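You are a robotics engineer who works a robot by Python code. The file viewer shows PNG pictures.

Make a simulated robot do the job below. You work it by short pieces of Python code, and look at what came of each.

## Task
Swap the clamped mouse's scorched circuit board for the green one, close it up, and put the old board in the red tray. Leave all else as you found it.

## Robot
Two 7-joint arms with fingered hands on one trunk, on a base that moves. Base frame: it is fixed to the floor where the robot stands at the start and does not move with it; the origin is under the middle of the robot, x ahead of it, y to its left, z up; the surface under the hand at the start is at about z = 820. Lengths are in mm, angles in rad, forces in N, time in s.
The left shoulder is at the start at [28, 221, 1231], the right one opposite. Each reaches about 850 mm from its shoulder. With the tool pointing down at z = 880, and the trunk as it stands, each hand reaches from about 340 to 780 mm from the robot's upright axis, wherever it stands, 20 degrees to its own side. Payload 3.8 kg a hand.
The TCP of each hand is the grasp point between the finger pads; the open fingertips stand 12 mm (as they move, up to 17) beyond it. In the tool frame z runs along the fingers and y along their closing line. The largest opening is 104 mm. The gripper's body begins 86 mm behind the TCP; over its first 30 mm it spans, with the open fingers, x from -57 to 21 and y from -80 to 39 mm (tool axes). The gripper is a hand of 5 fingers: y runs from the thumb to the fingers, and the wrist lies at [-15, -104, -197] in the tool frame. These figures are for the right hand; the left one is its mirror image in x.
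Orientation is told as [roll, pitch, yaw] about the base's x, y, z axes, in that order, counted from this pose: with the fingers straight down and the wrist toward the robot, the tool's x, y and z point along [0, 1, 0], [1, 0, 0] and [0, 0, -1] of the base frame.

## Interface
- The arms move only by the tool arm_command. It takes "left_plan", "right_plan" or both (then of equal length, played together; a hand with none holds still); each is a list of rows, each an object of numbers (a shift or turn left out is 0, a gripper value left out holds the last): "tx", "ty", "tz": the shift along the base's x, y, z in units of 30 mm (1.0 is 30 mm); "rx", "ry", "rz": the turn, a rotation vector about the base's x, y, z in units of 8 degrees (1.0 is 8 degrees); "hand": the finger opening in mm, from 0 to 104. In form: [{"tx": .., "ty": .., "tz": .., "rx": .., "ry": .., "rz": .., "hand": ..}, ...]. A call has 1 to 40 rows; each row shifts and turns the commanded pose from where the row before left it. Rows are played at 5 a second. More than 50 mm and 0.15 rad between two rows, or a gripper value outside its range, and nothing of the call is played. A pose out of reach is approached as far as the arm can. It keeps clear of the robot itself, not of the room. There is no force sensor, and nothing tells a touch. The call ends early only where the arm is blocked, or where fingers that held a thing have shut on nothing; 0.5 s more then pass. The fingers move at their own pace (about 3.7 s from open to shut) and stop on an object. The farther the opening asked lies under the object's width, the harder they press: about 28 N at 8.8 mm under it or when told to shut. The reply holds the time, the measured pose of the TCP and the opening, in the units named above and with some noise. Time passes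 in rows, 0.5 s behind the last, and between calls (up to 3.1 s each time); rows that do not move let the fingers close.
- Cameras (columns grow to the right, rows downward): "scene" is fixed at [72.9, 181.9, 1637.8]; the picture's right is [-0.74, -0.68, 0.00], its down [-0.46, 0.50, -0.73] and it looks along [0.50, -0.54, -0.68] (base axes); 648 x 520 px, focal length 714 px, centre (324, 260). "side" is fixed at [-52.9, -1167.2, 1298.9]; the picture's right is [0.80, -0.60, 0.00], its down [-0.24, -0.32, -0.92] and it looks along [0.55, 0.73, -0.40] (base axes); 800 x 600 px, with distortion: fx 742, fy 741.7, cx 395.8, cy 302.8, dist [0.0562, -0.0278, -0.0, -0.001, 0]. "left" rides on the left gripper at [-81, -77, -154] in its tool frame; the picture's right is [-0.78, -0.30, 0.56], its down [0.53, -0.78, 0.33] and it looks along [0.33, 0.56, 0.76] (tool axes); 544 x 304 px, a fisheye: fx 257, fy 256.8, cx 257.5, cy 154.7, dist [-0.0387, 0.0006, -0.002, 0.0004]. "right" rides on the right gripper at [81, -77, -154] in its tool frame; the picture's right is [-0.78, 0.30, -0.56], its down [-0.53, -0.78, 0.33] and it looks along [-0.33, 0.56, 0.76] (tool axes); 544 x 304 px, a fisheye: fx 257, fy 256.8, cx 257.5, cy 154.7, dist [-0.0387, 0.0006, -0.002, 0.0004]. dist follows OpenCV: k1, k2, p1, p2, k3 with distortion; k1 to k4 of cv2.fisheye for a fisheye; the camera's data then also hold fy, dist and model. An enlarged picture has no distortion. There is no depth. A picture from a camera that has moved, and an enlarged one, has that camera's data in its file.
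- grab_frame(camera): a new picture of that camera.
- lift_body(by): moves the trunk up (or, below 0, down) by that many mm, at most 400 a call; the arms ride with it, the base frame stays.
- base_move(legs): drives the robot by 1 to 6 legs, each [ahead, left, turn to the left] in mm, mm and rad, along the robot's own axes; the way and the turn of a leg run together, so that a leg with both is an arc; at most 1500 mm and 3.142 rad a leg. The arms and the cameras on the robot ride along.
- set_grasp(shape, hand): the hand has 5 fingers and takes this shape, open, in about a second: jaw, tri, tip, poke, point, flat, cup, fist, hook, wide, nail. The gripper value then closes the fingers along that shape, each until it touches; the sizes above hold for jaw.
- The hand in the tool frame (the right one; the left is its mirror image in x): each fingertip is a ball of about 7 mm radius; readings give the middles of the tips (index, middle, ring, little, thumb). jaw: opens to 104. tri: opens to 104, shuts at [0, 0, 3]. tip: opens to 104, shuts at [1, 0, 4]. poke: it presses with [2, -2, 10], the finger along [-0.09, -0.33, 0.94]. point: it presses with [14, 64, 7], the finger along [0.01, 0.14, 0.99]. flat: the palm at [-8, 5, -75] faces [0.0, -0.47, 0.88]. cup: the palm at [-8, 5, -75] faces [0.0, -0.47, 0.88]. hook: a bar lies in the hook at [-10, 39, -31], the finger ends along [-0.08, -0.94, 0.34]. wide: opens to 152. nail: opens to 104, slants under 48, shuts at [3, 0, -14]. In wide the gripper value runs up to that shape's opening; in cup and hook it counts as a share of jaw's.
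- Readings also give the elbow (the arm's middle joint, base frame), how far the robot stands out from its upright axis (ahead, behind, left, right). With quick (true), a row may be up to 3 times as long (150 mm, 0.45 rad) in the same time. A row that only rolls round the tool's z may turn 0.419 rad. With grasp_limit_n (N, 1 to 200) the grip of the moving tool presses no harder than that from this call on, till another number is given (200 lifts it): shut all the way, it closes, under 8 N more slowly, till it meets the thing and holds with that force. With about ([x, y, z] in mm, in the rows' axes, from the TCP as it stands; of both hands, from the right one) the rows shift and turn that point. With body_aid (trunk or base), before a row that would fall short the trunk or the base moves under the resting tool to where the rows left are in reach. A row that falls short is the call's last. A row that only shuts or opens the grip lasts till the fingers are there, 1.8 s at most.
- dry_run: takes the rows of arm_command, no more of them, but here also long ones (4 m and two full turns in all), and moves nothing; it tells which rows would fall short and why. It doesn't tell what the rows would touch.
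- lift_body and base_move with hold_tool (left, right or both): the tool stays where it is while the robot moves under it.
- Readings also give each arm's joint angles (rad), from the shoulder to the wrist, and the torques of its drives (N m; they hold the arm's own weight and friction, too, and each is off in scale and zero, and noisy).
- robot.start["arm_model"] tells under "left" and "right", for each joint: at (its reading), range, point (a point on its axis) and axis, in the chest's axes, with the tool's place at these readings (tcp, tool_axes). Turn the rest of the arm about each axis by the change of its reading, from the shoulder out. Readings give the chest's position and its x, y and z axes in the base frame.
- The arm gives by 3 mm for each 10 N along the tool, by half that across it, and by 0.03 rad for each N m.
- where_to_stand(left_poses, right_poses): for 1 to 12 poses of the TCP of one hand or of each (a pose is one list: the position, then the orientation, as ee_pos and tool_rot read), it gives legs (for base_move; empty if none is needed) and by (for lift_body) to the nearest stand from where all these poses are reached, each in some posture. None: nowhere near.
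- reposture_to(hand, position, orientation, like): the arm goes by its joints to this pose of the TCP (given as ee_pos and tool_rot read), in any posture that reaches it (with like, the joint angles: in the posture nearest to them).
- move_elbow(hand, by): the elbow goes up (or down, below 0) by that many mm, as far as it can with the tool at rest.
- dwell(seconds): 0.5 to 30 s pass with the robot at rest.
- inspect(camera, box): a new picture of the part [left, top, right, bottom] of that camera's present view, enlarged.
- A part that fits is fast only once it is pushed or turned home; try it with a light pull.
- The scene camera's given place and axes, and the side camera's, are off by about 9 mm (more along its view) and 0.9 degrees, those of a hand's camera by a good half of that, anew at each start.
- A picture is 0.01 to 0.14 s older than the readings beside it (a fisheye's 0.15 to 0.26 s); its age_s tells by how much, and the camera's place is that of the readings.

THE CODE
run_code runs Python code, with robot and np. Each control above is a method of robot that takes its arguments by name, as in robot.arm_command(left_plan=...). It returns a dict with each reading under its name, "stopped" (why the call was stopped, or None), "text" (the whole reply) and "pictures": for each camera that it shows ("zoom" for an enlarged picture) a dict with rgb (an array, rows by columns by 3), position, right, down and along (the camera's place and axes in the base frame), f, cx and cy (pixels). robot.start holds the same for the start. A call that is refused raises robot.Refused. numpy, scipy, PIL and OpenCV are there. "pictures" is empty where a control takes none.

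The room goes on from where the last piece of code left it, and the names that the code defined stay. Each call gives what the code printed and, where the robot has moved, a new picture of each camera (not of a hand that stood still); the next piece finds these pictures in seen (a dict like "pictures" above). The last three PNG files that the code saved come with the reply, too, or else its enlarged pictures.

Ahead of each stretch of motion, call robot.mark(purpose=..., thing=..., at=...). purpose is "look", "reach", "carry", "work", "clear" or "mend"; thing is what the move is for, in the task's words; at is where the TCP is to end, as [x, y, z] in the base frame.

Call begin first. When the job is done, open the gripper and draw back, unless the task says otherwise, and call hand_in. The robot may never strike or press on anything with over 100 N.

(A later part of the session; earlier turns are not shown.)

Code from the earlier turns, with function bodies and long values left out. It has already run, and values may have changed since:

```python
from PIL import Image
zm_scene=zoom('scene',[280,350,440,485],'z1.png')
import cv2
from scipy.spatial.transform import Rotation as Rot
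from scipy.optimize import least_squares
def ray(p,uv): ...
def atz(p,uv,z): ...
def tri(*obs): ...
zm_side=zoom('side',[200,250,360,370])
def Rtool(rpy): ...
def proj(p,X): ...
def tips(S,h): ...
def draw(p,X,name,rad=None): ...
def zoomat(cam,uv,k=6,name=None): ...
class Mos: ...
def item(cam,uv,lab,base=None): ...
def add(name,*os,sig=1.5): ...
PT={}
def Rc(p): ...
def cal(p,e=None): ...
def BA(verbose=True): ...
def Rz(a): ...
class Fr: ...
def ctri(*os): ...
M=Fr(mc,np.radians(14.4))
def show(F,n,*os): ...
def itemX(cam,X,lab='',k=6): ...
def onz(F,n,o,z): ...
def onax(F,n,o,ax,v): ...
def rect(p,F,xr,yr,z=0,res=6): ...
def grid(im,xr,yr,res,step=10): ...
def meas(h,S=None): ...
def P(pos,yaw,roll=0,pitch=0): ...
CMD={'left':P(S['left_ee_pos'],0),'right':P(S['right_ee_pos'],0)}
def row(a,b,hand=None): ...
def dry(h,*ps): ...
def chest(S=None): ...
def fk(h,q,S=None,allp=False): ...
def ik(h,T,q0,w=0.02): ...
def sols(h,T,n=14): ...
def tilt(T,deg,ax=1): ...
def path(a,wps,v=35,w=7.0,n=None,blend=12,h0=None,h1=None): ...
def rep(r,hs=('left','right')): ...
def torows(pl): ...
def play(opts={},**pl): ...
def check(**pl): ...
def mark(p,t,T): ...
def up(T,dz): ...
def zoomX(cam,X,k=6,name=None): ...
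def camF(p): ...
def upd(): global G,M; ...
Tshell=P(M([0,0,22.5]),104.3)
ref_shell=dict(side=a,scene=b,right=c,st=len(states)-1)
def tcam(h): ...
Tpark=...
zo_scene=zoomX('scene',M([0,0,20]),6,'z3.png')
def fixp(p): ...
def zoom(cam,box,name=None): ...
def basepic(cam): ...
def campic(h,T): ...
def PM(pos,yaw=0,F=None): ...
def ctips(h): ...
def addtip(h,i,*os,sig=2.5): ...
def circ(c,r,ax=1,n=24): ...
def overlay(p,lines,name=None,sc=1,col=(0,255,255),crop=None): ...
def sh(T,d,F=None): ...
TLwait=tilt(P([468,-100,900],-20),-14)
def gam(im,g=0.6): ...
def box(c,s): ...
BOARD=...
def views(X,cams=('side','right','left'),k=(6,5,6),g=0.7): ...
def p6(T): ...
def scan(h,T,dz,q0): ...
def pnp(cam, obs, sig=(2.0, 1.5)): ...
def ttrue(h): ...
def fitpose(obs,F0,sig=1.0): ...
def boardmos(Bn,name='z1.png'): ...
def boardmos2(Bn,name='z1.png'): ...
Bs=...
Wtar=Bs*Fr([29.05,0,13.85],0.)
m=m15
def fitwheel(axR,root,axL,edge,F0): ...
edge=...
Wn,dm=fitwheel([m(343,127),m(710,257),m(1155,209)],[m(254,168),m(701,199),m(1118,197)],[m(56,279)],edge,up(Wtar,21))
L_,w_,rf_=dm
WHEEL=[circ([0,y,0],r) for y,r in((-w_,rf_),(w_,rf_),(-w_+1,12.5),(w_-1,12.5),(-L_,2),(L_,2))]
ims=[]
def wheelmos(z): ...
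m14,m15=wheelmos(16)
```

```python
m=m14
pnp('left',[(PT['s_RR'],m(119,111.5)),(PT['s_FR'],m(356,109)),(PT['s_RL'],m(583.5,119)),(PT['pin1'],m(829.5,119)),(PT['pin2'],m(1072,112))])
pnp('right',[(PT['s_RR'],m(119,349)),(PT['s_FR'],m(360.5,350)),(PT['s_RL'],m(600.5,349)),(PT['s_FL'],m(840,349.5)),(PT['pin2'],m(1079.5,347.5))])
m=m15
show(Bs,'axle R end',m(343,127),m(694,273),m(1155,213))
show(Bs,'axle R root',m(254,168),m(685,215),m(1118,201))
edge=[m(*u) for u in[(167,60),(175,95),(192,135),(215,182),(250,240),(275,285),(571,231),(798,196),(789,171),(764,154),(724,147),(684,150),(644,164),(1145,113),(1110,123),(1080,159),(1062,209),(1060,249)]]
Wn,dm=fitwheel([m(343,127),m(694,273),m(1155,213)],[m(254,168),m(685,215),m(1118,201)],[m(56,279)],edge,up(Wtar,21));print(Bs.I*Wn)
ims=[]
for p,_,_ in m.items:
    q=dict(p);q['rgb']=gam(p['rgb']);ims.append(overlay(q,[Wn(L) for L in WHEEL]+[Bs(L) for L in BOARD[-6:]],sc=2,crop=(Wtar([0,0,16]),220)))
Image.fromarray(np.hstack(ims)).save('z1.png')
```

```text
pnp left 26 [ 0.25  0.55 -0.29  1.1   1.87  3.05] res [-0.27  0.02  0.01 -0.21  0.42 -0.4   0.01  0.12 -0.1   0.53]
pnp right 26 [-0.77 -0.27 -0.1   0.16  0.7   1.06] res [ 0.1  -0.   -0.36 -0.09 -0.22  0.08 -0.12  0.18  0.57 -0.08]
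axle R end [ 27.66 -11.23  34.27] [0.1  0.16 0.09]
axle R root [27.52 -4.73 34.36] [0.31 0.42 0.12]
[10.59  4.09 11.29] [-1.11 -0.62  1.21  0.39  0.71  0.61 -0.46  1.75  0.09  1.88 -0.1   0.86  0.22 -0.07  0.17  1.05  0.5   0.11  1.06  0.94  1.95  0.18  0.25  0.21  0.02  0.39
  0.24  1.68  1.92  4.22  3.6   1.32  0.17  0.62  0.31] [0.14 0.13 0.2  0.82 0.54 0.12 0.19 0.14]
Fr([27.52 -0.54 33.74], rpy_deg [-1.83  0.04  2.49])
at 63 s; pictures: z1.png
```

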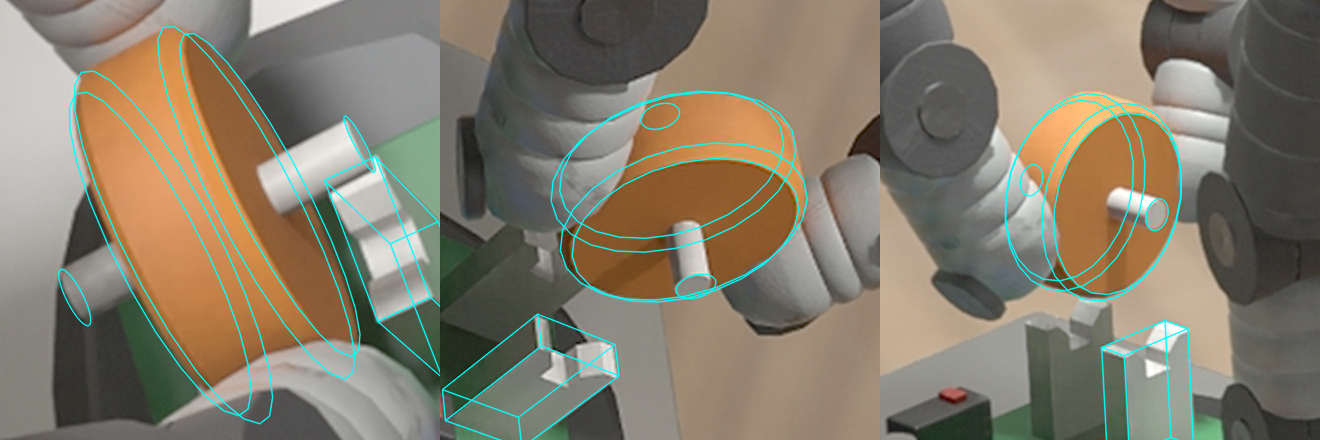

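```python
Wn=Bs*Fr([27.55,-0.55,33.9],Rot.from_euler('xz',[-1.5,1.4],degrees=True).as_matrix())
Wtar=Fr(Bs([28.95,0,13.85]),M.R)
Tw3=Wtar*Wn.I*CMD['left'];print(M.I*Tw3)
mark('carry',"mouse's wheel",Tw3)
pl=path(CMD['left'],[up(Tw3,17),up(Tw3,6)],v=3,w=1.5,blend=0)
pl+=[(pl[-1][0],None)]*2
if check(left=pl): play(left=pl)
m14,m15=wheelmos(5)
```

```text
Fr([32.    1.73 32.74], rpy_deg [-179.96   12.5    88.58])
9 rows: every row is in reach
st 27 t 64.4 stopped None chest [43.3, 0.1, 1064.6]
["left joints allow a turn about the tool's z of"] [[1.571, -0.349]]
left [ 450.8 -250.   873.6] [-12.78   0.17  13.12] err [ 0.15 -1.28 -0.98] [-0.3   0.07 -0.  ] w 16.0 tip
  tips [[-1.2, 15.2, 5.6], [8.4, -1.9, -58.1], [24.6, -3.9, -66.5], [36.5, -5.0, -71.0], [-1.1, -18.5, 3.6]]
  q [1.897, -0.283, -1.597, 1.435, -2.171, 1.597, -1.117] tau [12.85, 1.24, 8.42, -0.05, -0.98, 0.28, 0.15] elbow [354.0, 110.5, 1074.0]
at 64 s; pictures: scene, left, side, z1.png, z2.png
```

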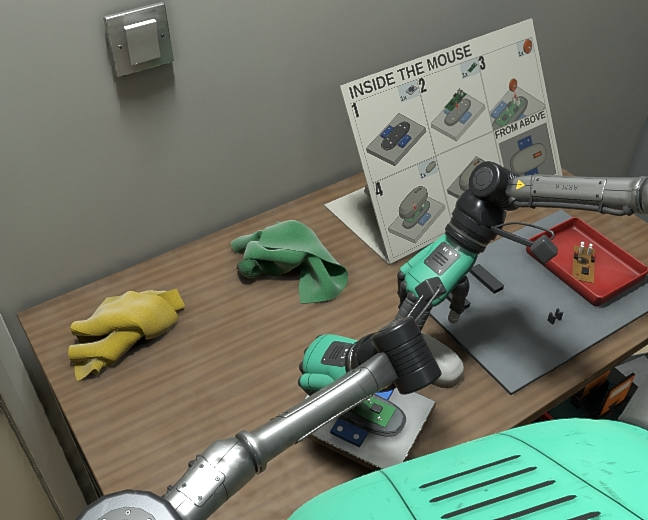

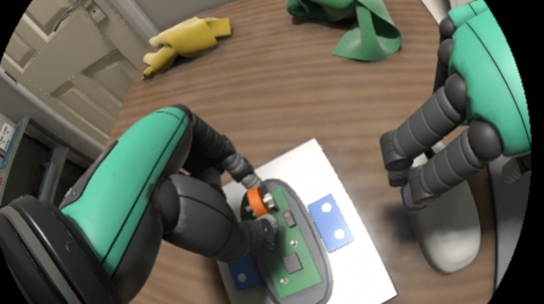

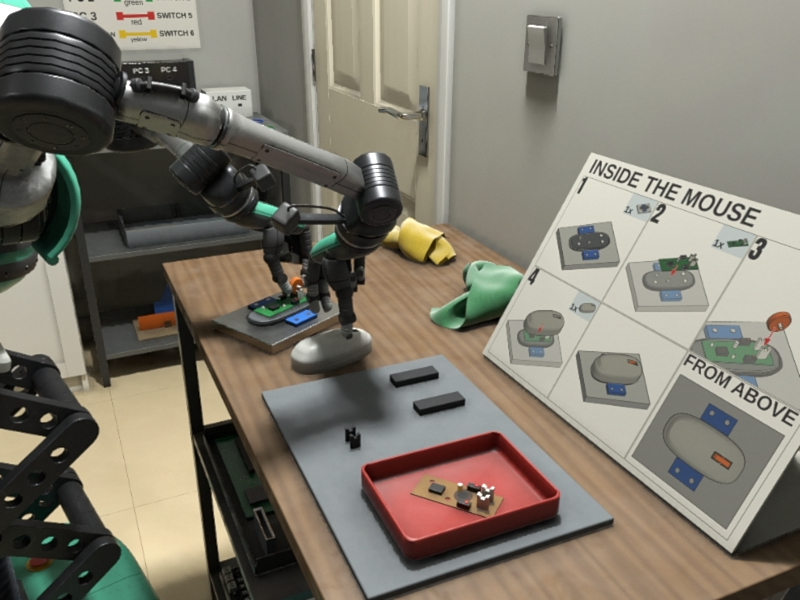

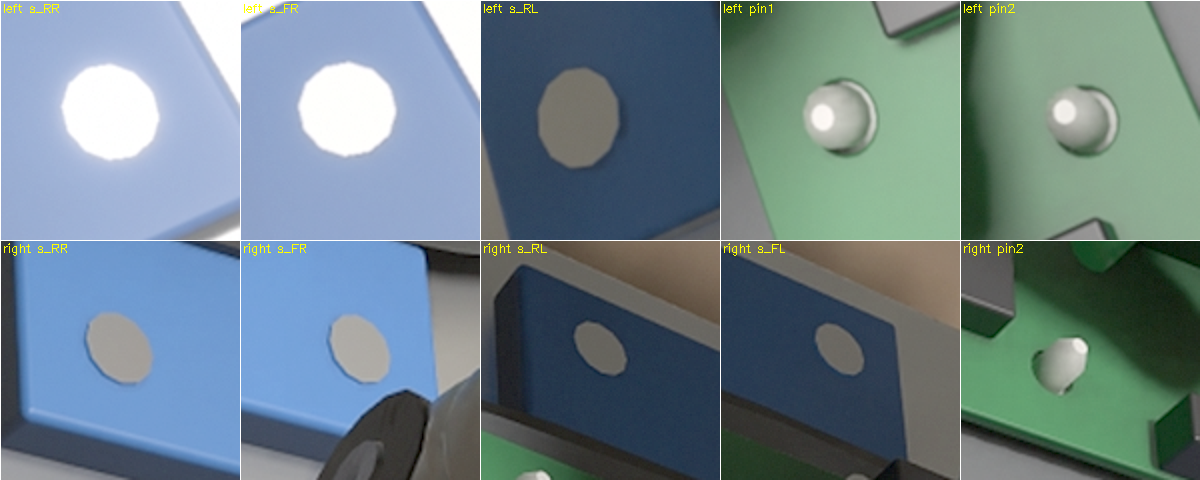

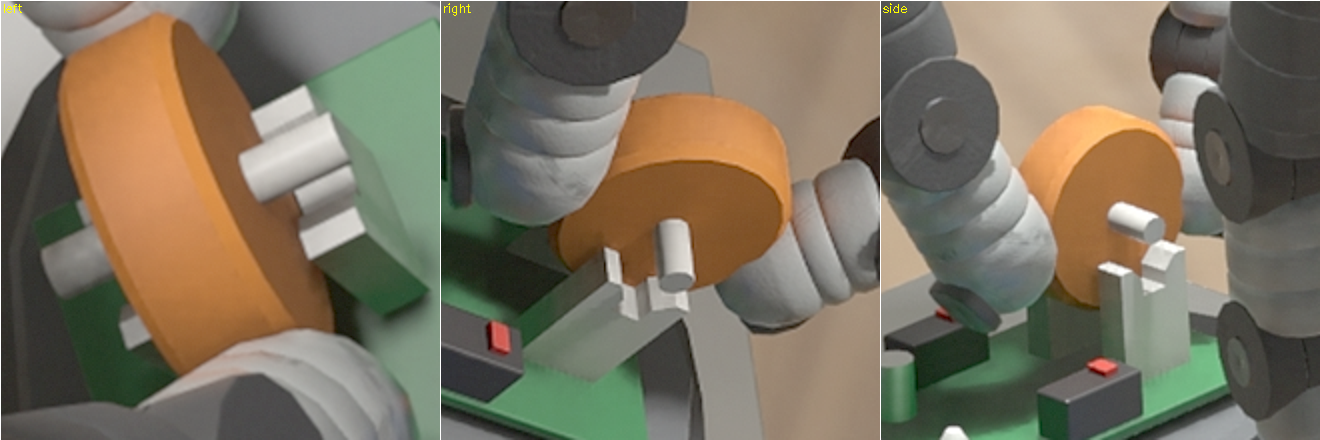

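```python
m=m14
pnp('left',[(PT['s_RR'],m(110.5,112)),(PT['s_FR'],m(347.5,109)),(PT['s_RL'],m(578.5,118)),(PT['pin1'],m(822,117.5)),(PT['pin2'],m(1064.5,111))])
pnp('right',[(PT['s_RR'],m(119.5,348.5)),(PT['s_FR'],m(361,349.5)),(PT['s_RL'],m(600.5,348.5)),(PT['s_FL'],m(840,349)),(PT['pin2'],m(1079.5,347.5))])
m=m15
show(Bs,'axle R end',m(340,138),m(679,279),m(1153,229))
show(Bs,'axle R root',m(253,175),m(672,225),m(1119,214))
show(Bs,'fork R front outer top',m(307,85),m(690,310),m(1185,249))
show(Bs,'fork R rear outer top',m(365,231),m(609,282),m(1116,275))
edge=[m(*u) for u in[(174,60),(182,110),(197,150),(216,195),(246,255),(272,302),(559,240),(784,212),(776,188),(752,169),(710,159),(668,162),(630,174),(1143,130),(1108,139),(1075,175),(1057,222)]]
Wn=fitwheel([m(340,138),m(679,279),m(1153,229)],[m(253,175),m(672,225),m(1119,214)],[m(53,275)],edge,up(Wtar,6))[0];print(Bs.I*Wn)
ims=[]
for p,_,_ in m.items:
    q=dict(p);q['rgb']=gam(p['rgb']);ims.append(overlay(q,[Wn(L) for L in WHEEL]+[Bs(L) for L in BOARD[-6:]],sc=2,crop=(Wtar([0,0,5]),220)))
Image.fromarray(np.hstack(ims)).save('z1.png')
```

```text
pnp left 27 [ 0.51  0.58 -0.04  1.45  1.47  2.  ] res [ 0.06  0.09 -0.22 -0.23  0.14 -0.65  0.25  0.09 -0.18  0.71]
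pnp right 27 [-0.89 -0.19  0.21  0.12  0.71  1.06] res [ 0.02  0.05 -0.46 -0.06 -0.16  0.15 -0.07  0.23  0.69 -0.28]
axle R end [ 27.6  -10.77  21.28] [0.09 0.15 0.12]
axle R root [27.72 -4.52 21.5 ] [0.29 0.4  0.13]
fork R front outer top [34.37 -9.13 15.89] [0.13 0.25 0.15]
fork R rear outer top [23.15 -8.99 15.91] [0.23 0.2  0.39]
[10.51  4.2  11.24] [-0.56 -0.09 -0.25  1.24  0.4  -0.14 -0.32  1.3   0.23  1.91  0.06  0.75  0.03 -0.66  1.54  0.46  0.01  0.01  0.22  1.7   1.91  0.25  1.03  1.13  0.48  0.48
  1.51  0.16  1.6   2.82  2.14  0.03  1.01  0.12] [0.14 0.13 0.2  0.84 0.59 0.12 0.2  0.14]
Fr([28.07 -0.25 20.99], rpy_deg [-0.84  0.11 -1.8 ])
at 64 s; pictures: z1.png
```

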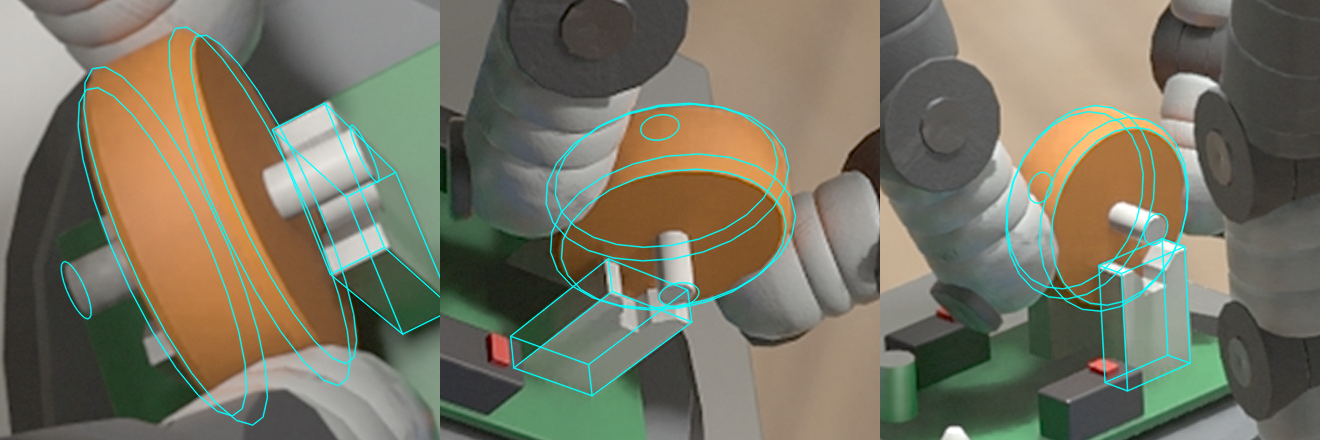

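```python
Wn=Bs*Fr([28.0,-0.25,21.2],Rot.from_euler('xz',[-0.7,-1.4],degrees=True).as_matrix())
Wtar=Fr(Bs([28.8,-0.1,13.75]),M.R)
Tw4=Wtar*Wn.I*CMD['left'];print(M.I*Tw4)
mark('carry',"mouse's wheel",Tw4)
pl=path(CMD['left'],[up(Tw4,4.5),Tw4],v=2.5,w=1.5,blend=0)
pl+=[(pl[-1][0],None)]
if check(left=pl): play(left=pl)
m14,m15=wheelmos(0)
```

```text
Fr([32.75  2.02 31.3 ], rpy_deg [-179.84   12.4    90.07])
7 rows: every row is in reach
st 28 t 65.9 stopped None chest [43.2, 0.2, 1064.7]
["left joints allow a turn about the tool's z of"] [[1.571, -0.175]]
left [ 450.8 -249.3  867.9] [-12.32   0.29  14.5 ] err [-0.51 -1.04  0.77] [ 0.05  0.15 -0.09] w 16.0 tip
  tips [[-1.2, 15.2, 5.6], [8.4, -1.9, -58.1], [24.6, -3.9, -66.5], [36.5, -5.0, -71.0], [-1.1, -18.5, 3.6]]
  q [1.887, -0.293, -1.609, 1.417, -2.171, 1.602, -1.103] tau [11.8, 1.29, 7.33, -0.24, -0.81, 0.24, 0.14] elbow [351.5, 108.5, 1071.6]
at 66 s; pictures: scene, left, side, z1.png, z2.png
```

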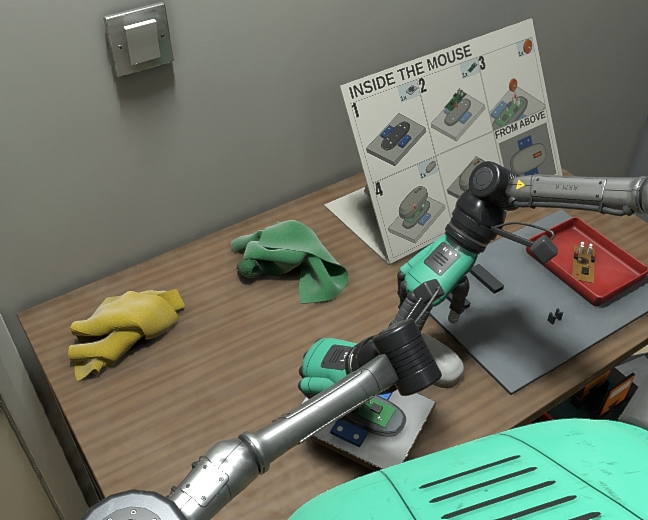

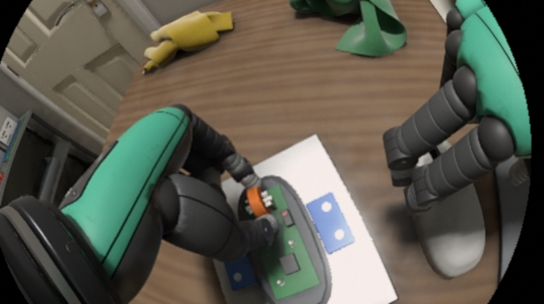

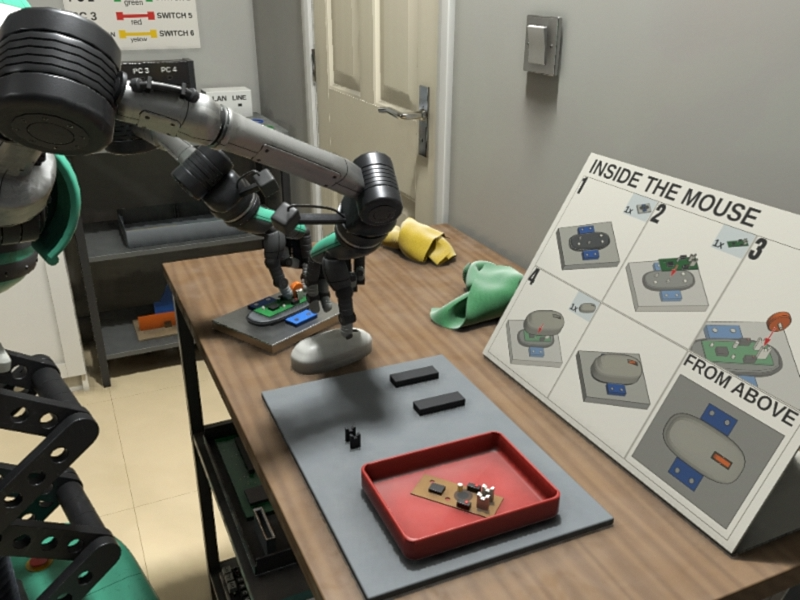

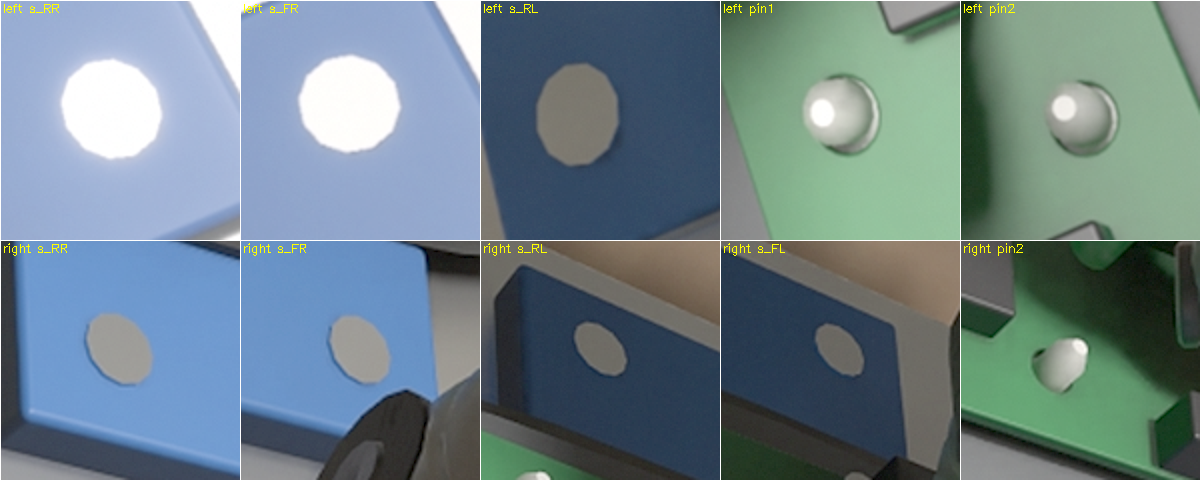

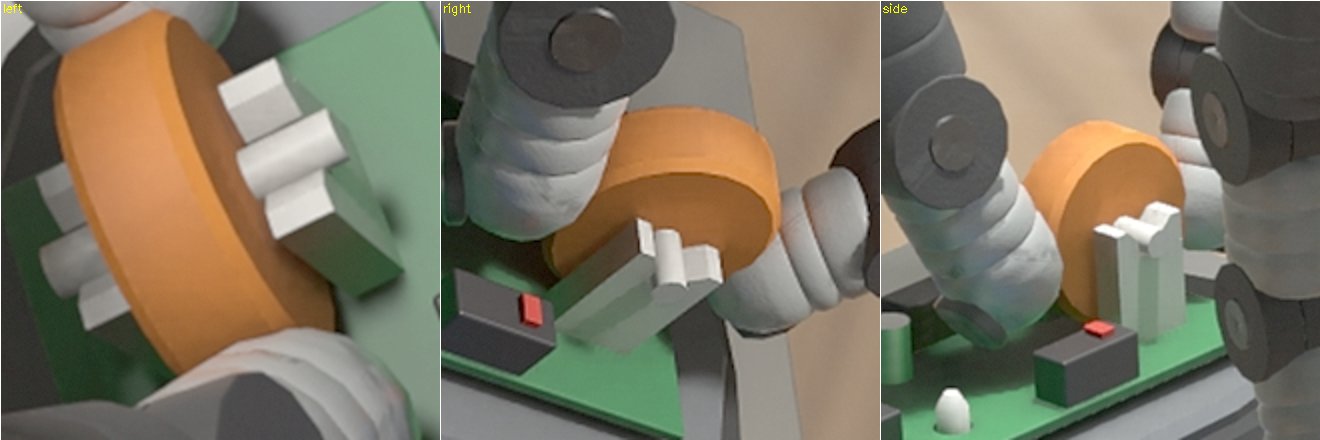

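```python
m=m14
pnp('left',[(PT['s_RR'],m(111.5,109)),(PT['s_FR'],m(349.5,104)),(PT['s_RL'],m(577.5,114)),(PT['pin1'],m(821.5,111.5)),(PT['pin2'],m(1064,106))])
pnp('right',[(PT['s_RR'],m(119.5,349)),(PT['s_FR'],m(361,350)),(PT['s_RL'],m(600.5,349)),(PT['s_FL'],m(840,349.5)),(PT['pin2'],m(1079.5,348))])
m=m15
X=show(Bs,'axle R end',m(338,134),m(670,292),m(1155,245))
if Bs.inv(X)[2]<14.9:
    mark('clear',"mouse's wheel",TLwait)
    pl=[(Tw4,31)]+path(Tw4,[up(Tw4,40),TLwait],v=24,w=6,blend=5)
    if check(left=pl): play(left=pl)
    vb=views(M([5,0,20]),('side','right','scene'))
```

```text
pnp left 28 [ 0.27 -0.04 -2.05  1.36  1.86  2.18] res [-0.48 -0.42 -0.13 -0.4   0.38 -0.53  0.42  0.59 -0.14  0.76]
pnp right 28 [-0.84 -0.2   0.22  0.12  0.7   1.02] res [ 0.03  0.06 -0.48 -0.06 -0.15  0.14 -0.08  0.22  0.7  -0.26]
axle R end [ 28.83 -10.04  13.39] [0.12 0.13 0.24]
11 rows: every row is in reach
st 29 t 69.4 stopped None chest [43.2, 0.2, 1065.1]
["left joints allow a turn about the tool's z of"] [[0.698, -6.109]]
left [ 467.7 -100.6  899.2] [-13.81   0.   -20.11] err [-0.3 -0.6 -0.8] [ 0.18 -0.07 -0.11] w 31.7 tip
  tips [[-0.3, 22.9, 3.7], [10.1, -4.2, -48.0], [25.2, -6.0, -54.6], [35.8, -7.8, -62.2], [-0.1, -24.0, 3.1]]
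  q [1.862, 0.445, -1.511, 2.002, -2.065, 1.216, -1.763] tau [13.54, 0.47, 8.89, 0.29, -0.83, -0.3, 0.18] elbow [356.5, 321.7, 1069.8]
at 69 s; pictures: scene, left, side, z1.png, z2.png, z3.png
```

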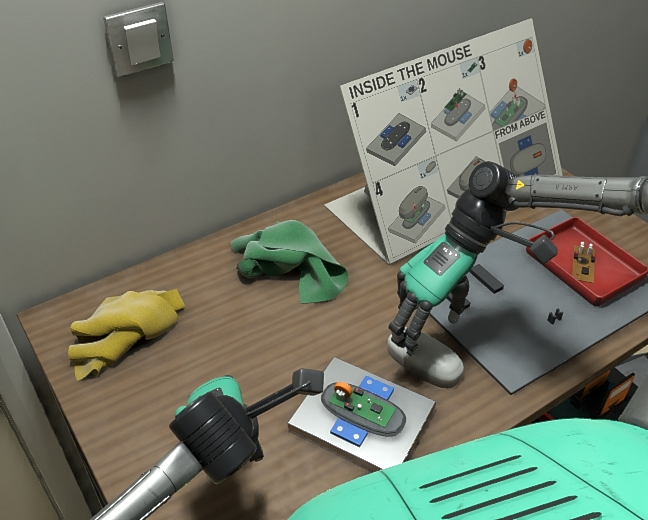

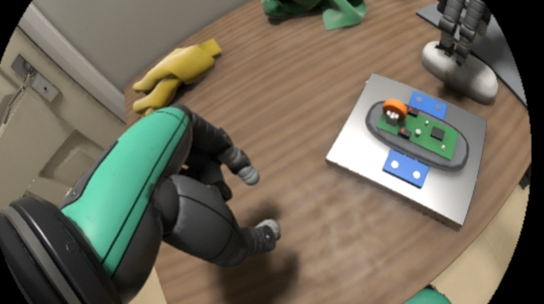

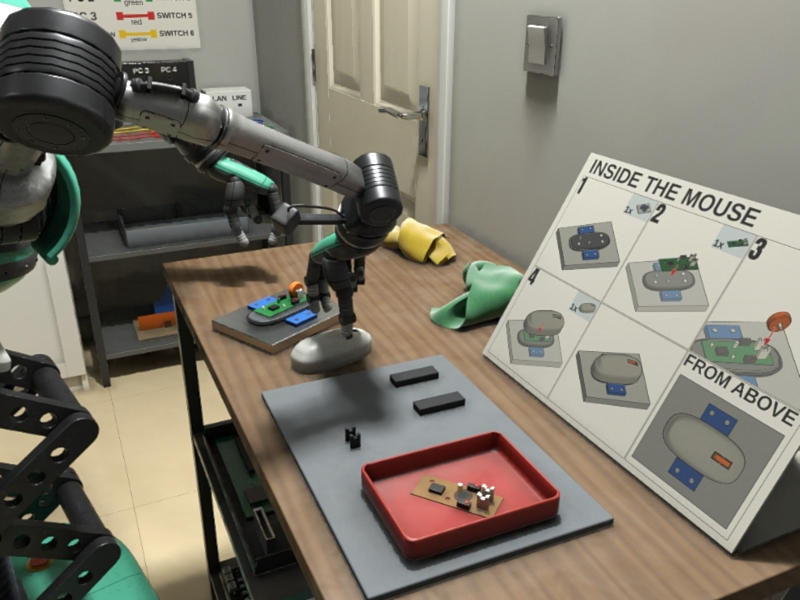

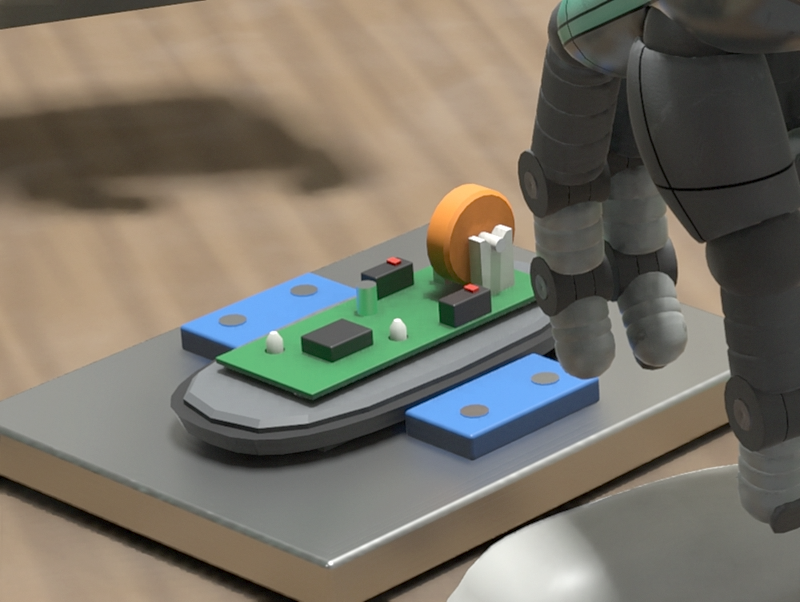

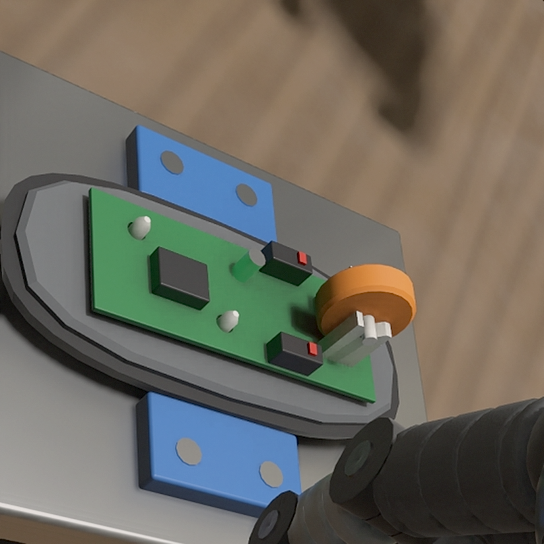

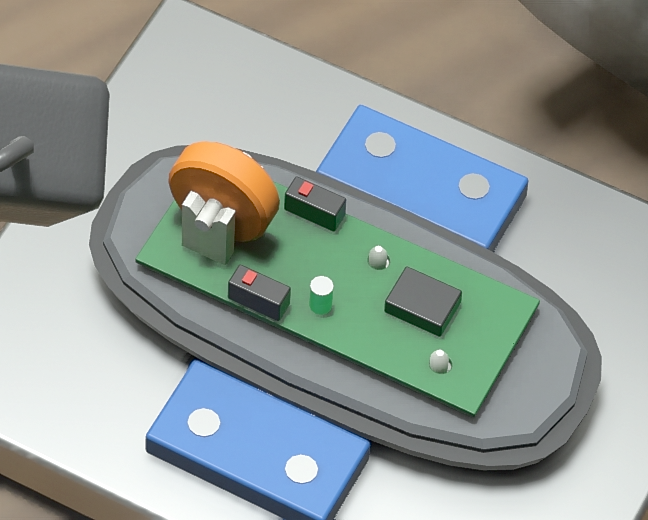

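```python
b=vb['right']
pnp('right',[(PT['s_RR'],(b,(188.5,451.5))),(PT['s_FR'],(b,(271.5,474))),(PT['s_RL'],(b,(171.5,162))),(PT['s_FL'],(b,(246,194.5)))])
def rim(a,bb,n,z,N=28):
    t=np.linspace(0,2*np.pi,N+1);return np.c_[a*np.sign(np.cos(t))*np.abs(np.cos(t))**(2/n),bb*np.sign(np.sin(t))*np.abs(np.sin(t))**(2/n),np.full(N+1,z)]
rp=[(zm_side,u) for u in[(228,343),(236,353),(250,361),(280,369),(320,371),(370,359),(420,343),(480,319),(530,297),(560,279),(577,263)]]+[(zm_scene,u) for u in[(180,211),(200,235),(235,260),(300,291),(360,317),(400,329),(435,334),(462,329),(480,315),(497,287)]]+[(zo_scene,u) for u in[(100,167),(130,143),(160,137),(520,268),(565,308),(583,350),(72,213)]]
def hit(o,z):
    oo,d=ray(cal(o[0]),o[1]);oo=M.inv(oo);d=d@M.R;return oo+d*(z-oo[2])/d[2]
def f(x):
    X=np.array([hit(o,x[3]) for o in rp]);r=(np.abs(X[:,0]/x[0])**x[2]+np.abs(X[:,1]/x[1])**x[2])**(1/x[2]);return (r-1)*np.hypot(X[:,0],X[:,1])
s=least_squares(f,[60,29.5,3,9]);print(s.x,s.fun)
RA=s.x
RIM=rim(*RA,N=96)
SLOT=np.array([[17.4,5,42.8],[17.4,-5,42.8],[44.3,-5,36.8],[44.3,5,36.8],[17.4,5,42.8]])
SHELL=[RIM,RIM+[0,0,15],SLOT]
Sp=Tpark*(Tshell.I*M)
vs={c:zoomX(c,Sp([0,0,22]),k) for c,k in(('side',6),('scene',6),('right',3.3))}
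for i,c in enumerate(vs): overlay(vs[c],[Sp(L) for L in SHELL],f'z{i+1}.png',sc=1.5)
print(ttrue('right'),CMD['right'])
```

```text
pnp right 29 [-0.73  0.24  0.79  0.09  0.88  1.04] res [ 0.14 -0.13 -0.52  0.03  0.08  0.08  0.31  0.09]
[60.09 30.35  2.74  8.99] [-0.29  0.06  0.6  -0.1   0.24 -2.04 -1.52 -0.47  0.55  0.58  0.37  0.07  0.76  0.96  0.06  0.23  0.46  1.1   0.84 -0.02 -0.36 -0.03 -0.05 -0.98 -0.84 -0.38
 -0.48  0.  ]
Fr([ 421.51 -400.67  882.22], rpy_deg [179.97  -0.13 169.94]) Fr([ 420. -400.  884.], rpy_deg [180.   0. 170.])
at 69 s; pictures: z1.png, z2.png, z3.png
```

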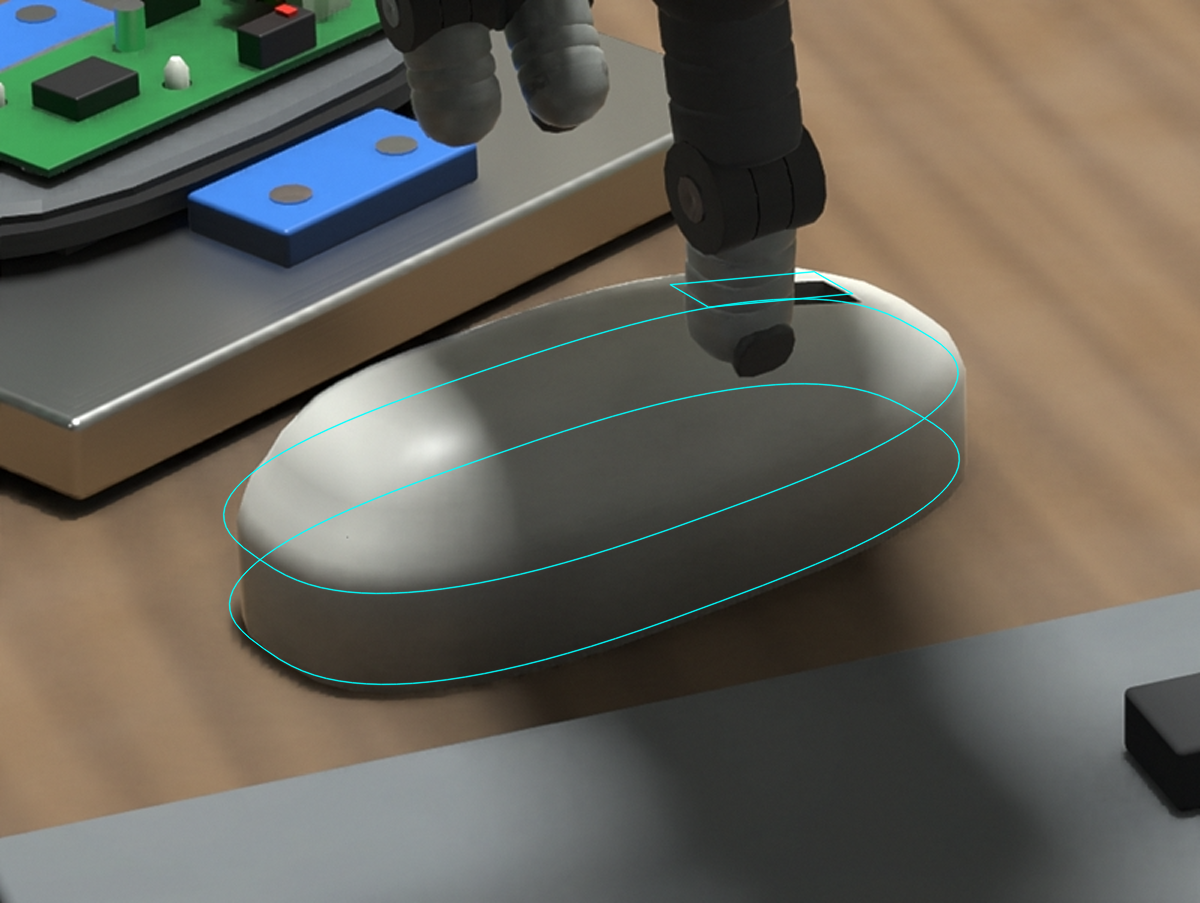

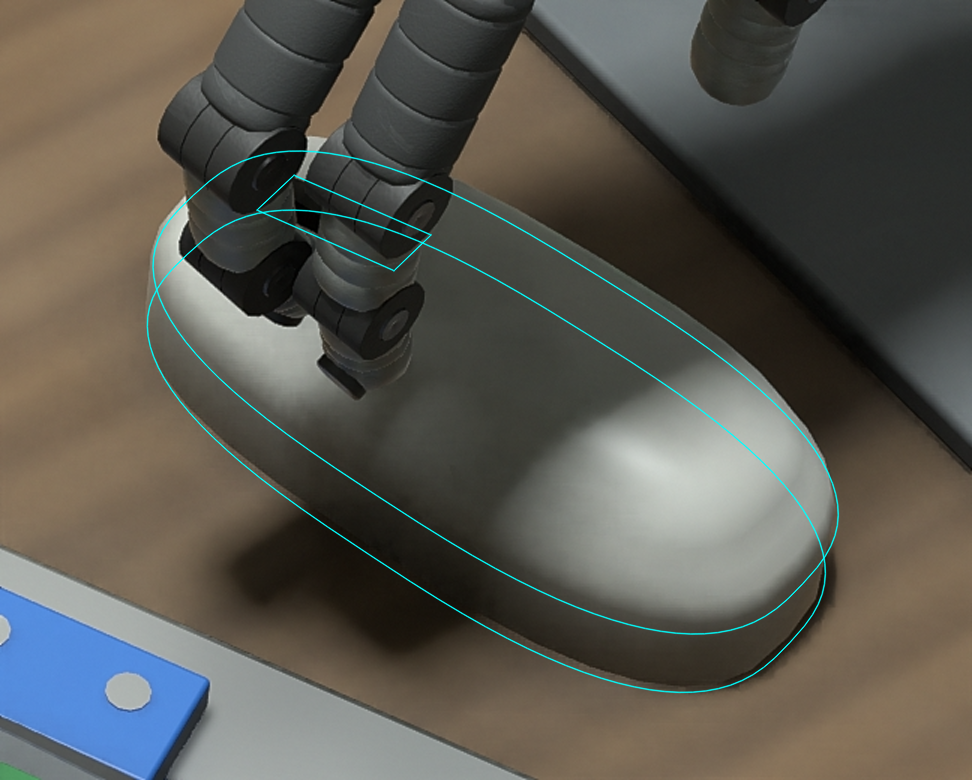

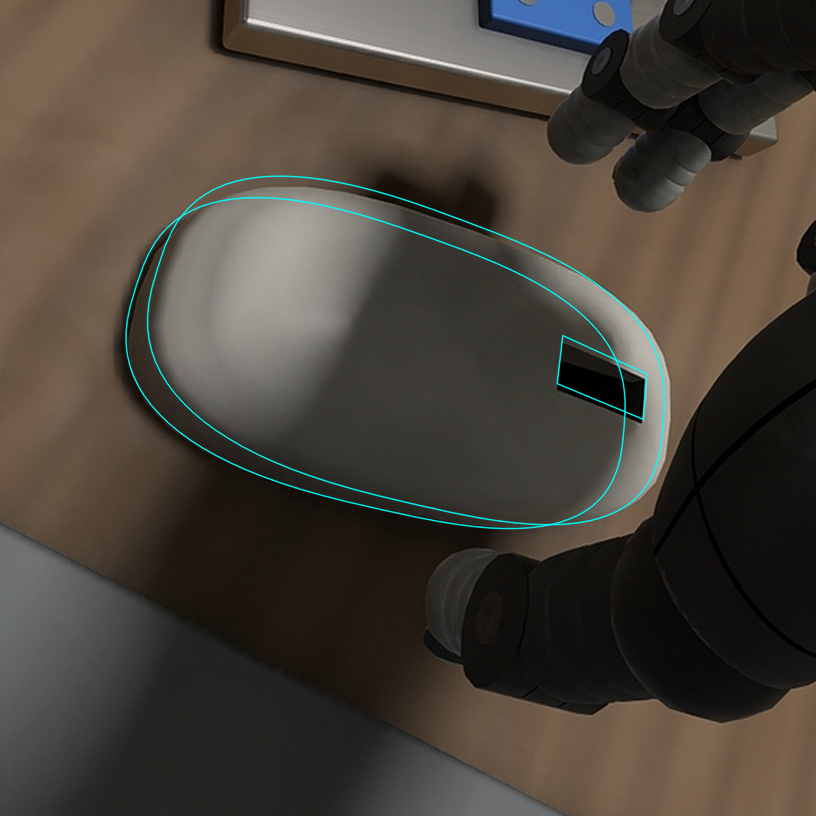

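```python
Tp2=Fr(Tpark.o+[-0.7,-0.3,1.7],Tpark.R)
mark('reach',"mouse's top shell",Tp2)
pl=path(CMD['right'],[up(Tp2,32),Tp2],v=13,w=5,blend=4)+[(Tp2,46)]*3
if check(right=pl): play(dict(grasp_limit_n=25),right=pl)
print(ref_shell['right']['f'],ref_shell['right']['cx'],ref_shell['right']['cy'])
def sameview(p,ref):
    s=ref['f']/p['f'];A=np.array([[s,0,ref['cx']-s*p['cx']],[0,s,ref['cy']-s*p['cy']]]);return cv2.warpAffine(np.ascontiguousarray(p['rgb']),A,ref['rgb'].shape[1::-1],flags=cv2.INTER_CUBIC)
def edges(im,lo=15,hi=35): return cv2.Canny(cv2.GaussianBlur(gam(im),(0,0),1.0),lo,hi)>0
p=zoomX('right',Sp([-10,0,20]),4);im=gam(sameview(p,ref_shell['right']));im[edges(ref_shell['right']['rgb'])]=(0,255,255)
Image.fromarray(im).resize((1088,1088)).save('z1.png')
zoomX('side',Sp([0,0,22]),6,'z2.png');
```

```text
10 rows: every row is in reach
st 30 t 72.6 stopped None chest [43.1, 0.2, 1065.1]
["right joints allow a turn about the tool's z of"] [[1.571, -6.283]]
right [ 421.4 -395.   836.9] [ 0.11 -0.11 91.62] err [ 2.1  -0.7   0.08] [ 0.11  0.12 -0.38] w 49.5 tri
  tips [[8.9, 33.6, 3.5], [-8.8, 35.3, 3.9], [-24.8, -6.9, -62.7], [-35.5, -7.0, -69.1], [0.0, -33.6, 2.9]]
  q [-0.009, 2.082, -0.206, 1.703, -0.37, 1.18, 1.243] tau [7.47, 10.64, 6.03, -2.63, 0.62, 0.17, -0.03] elbow [144.8, -480.2, 1180.8]
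924.1 307.9 89.6
at 73 s; pictures: scene, right, side, z1.png, z2.png
```

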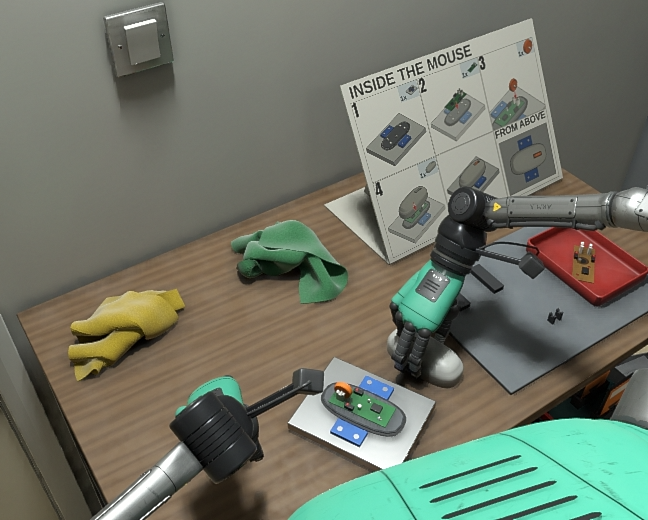

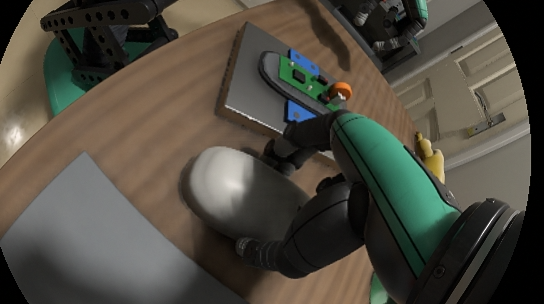

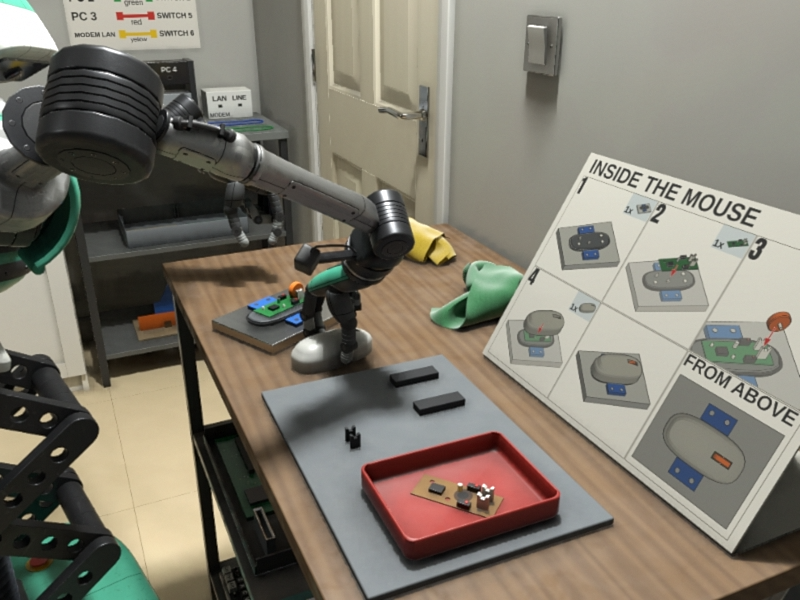

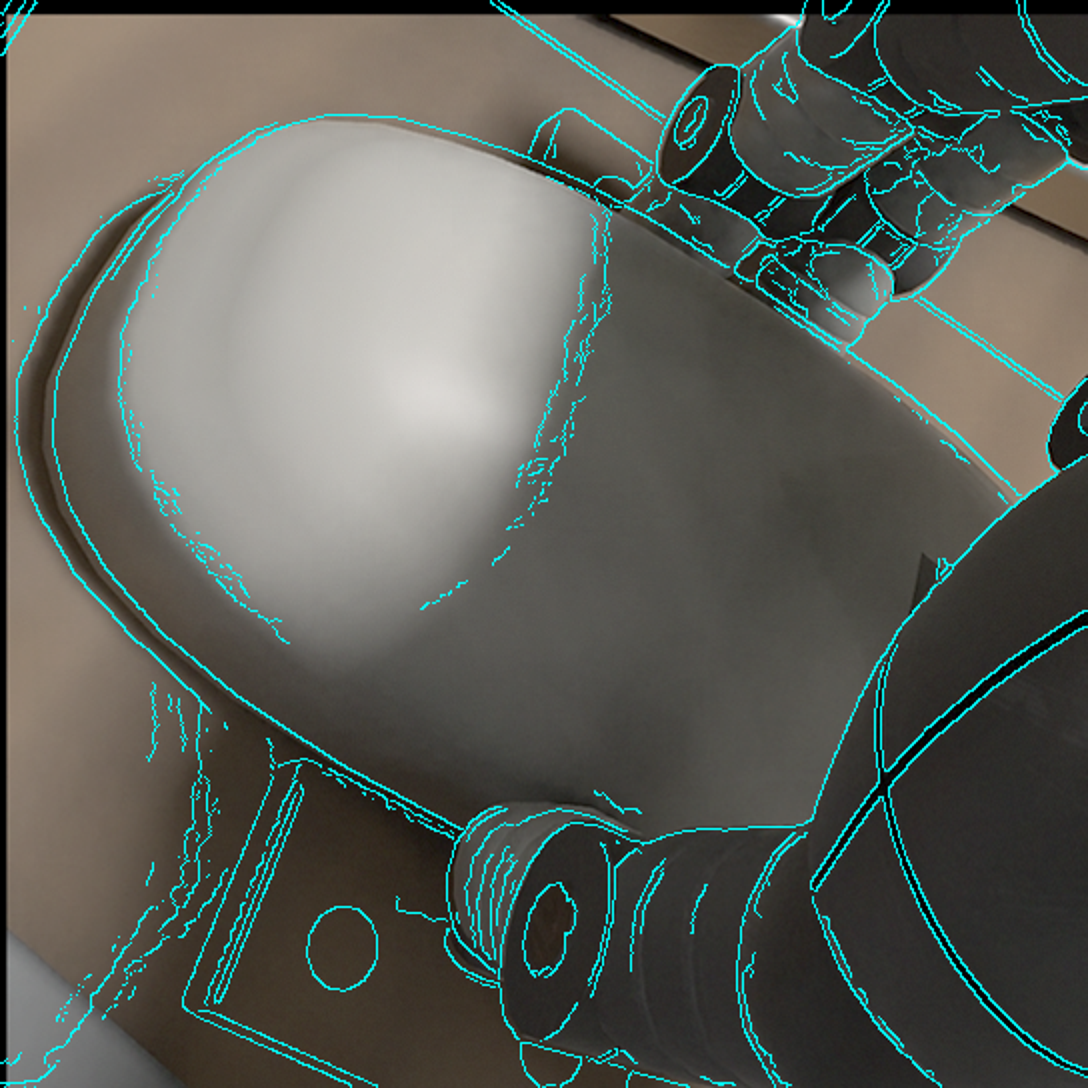

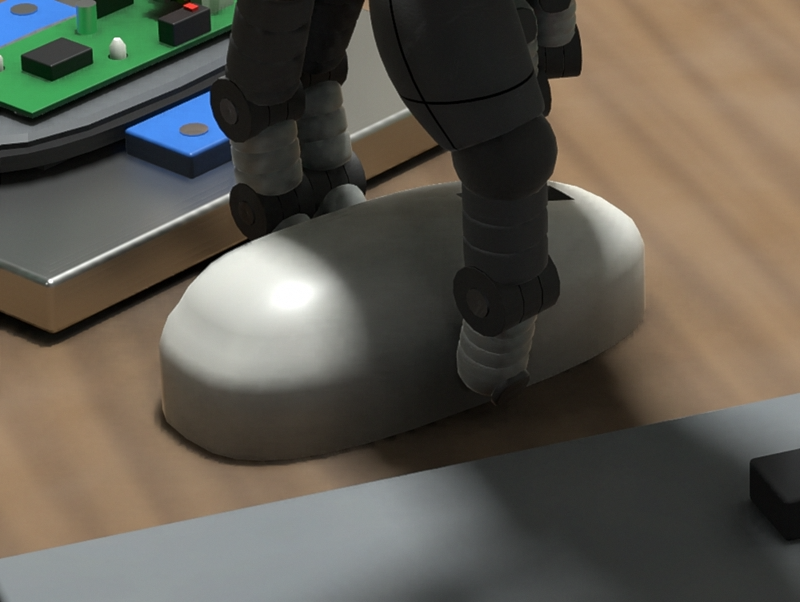

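```python
Ts2=Fr(Tshell.o+[-0.9,1.2,1.7],Tshell.R)
mark('carry',"mouse's top shell",Ts2)
pl=path(CMD['right'],[up(Tp2,78),up(Ts2,58),up(Ts2,30)],v=20,w=5,blend=7)
pl+=path(up(Ts2,30),[up(Ts2,14)],n=3)
pl+=[(pl[-1][0],None)]*2
print(np.array([M.inv(T.o) for T,_ in pl]))
if check(right=pl): play(right=pl)
def shellviews(dz):
    Sn=up(M,dz)
    vs={c:zoomX(c,Sn([-3 if c=='right' else 0,0,18]),k) for c,k in(('side',6),('scene',6),('right',3.3))}
    for i,c in enumerate(vs):
        q=dict(vs[c]);q['rgb']=gam(q['rgb'],.7);overlay(q,[],f'z{i+1}.png',sc=1.5)
    return vs
vs=shellviews(14)
```

```text
[[ -34.92 -131.3     7.49]
 [ -34.92 -131.3    20.51]
 [ -34.92 -131.3    40.04]
 [ -34.92 -131.3    59.56]
 [ -33.76 -126.83   77.56]
 [ -28.89 -108.14   79.44]
 [ -23.97  -89.24   79.82]
 [ -19.06  -70.35   80.2 ]
 [ -14.14  -51.45   80.58]
 [  -9.22  -32.56   80.96]
 [  -4.3   -13.66   81.31]
 [  -0.5     0.96   73.15]
 [  -0.39    1.38   60.15]
 [  -0.39    1.38   53.64]
 [  -0.39    1.38   49.64]
 [  -0.39    1.38   41.64]
 [  -0.39    1.38   37.64]
 [  -0.39    1.38   37.64]
 [  -0.39    1.38   37.64]]
19 rows: every row is in reach
st 31 t 76.6 stopped None chest [43.2, 0.2, 1065.1]
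["right joints allow a turn about the tool's z of"] [[1.222, -3.665]]
right [ 420.2 -258.7  871.4] [ -0.23   0.   104.28] err [ 0.8  -1.51 -2.08] [ 0.06 -0.22 -0.02] w 50.8 tri
  tips [[9.5, 33.7, 4.5], [-7.8, 33.1, 4.7], [-25.8, -4.0, -65.0], [-37.1, -6.1, -70.2], [0.0, -33.6, 2.9]]
  q [-0.131, 2.279, 0.087, 1.932, -0.272, 1.075, 1.325] tau [9.1, 6.31, 5.34, -2.92, 0.75, 0.2, 0.02] elbow [181.4, -441.0, 1224.7]
at 77 s; pictures: scene, right, side, z1.png, z2.png, z3.png
```

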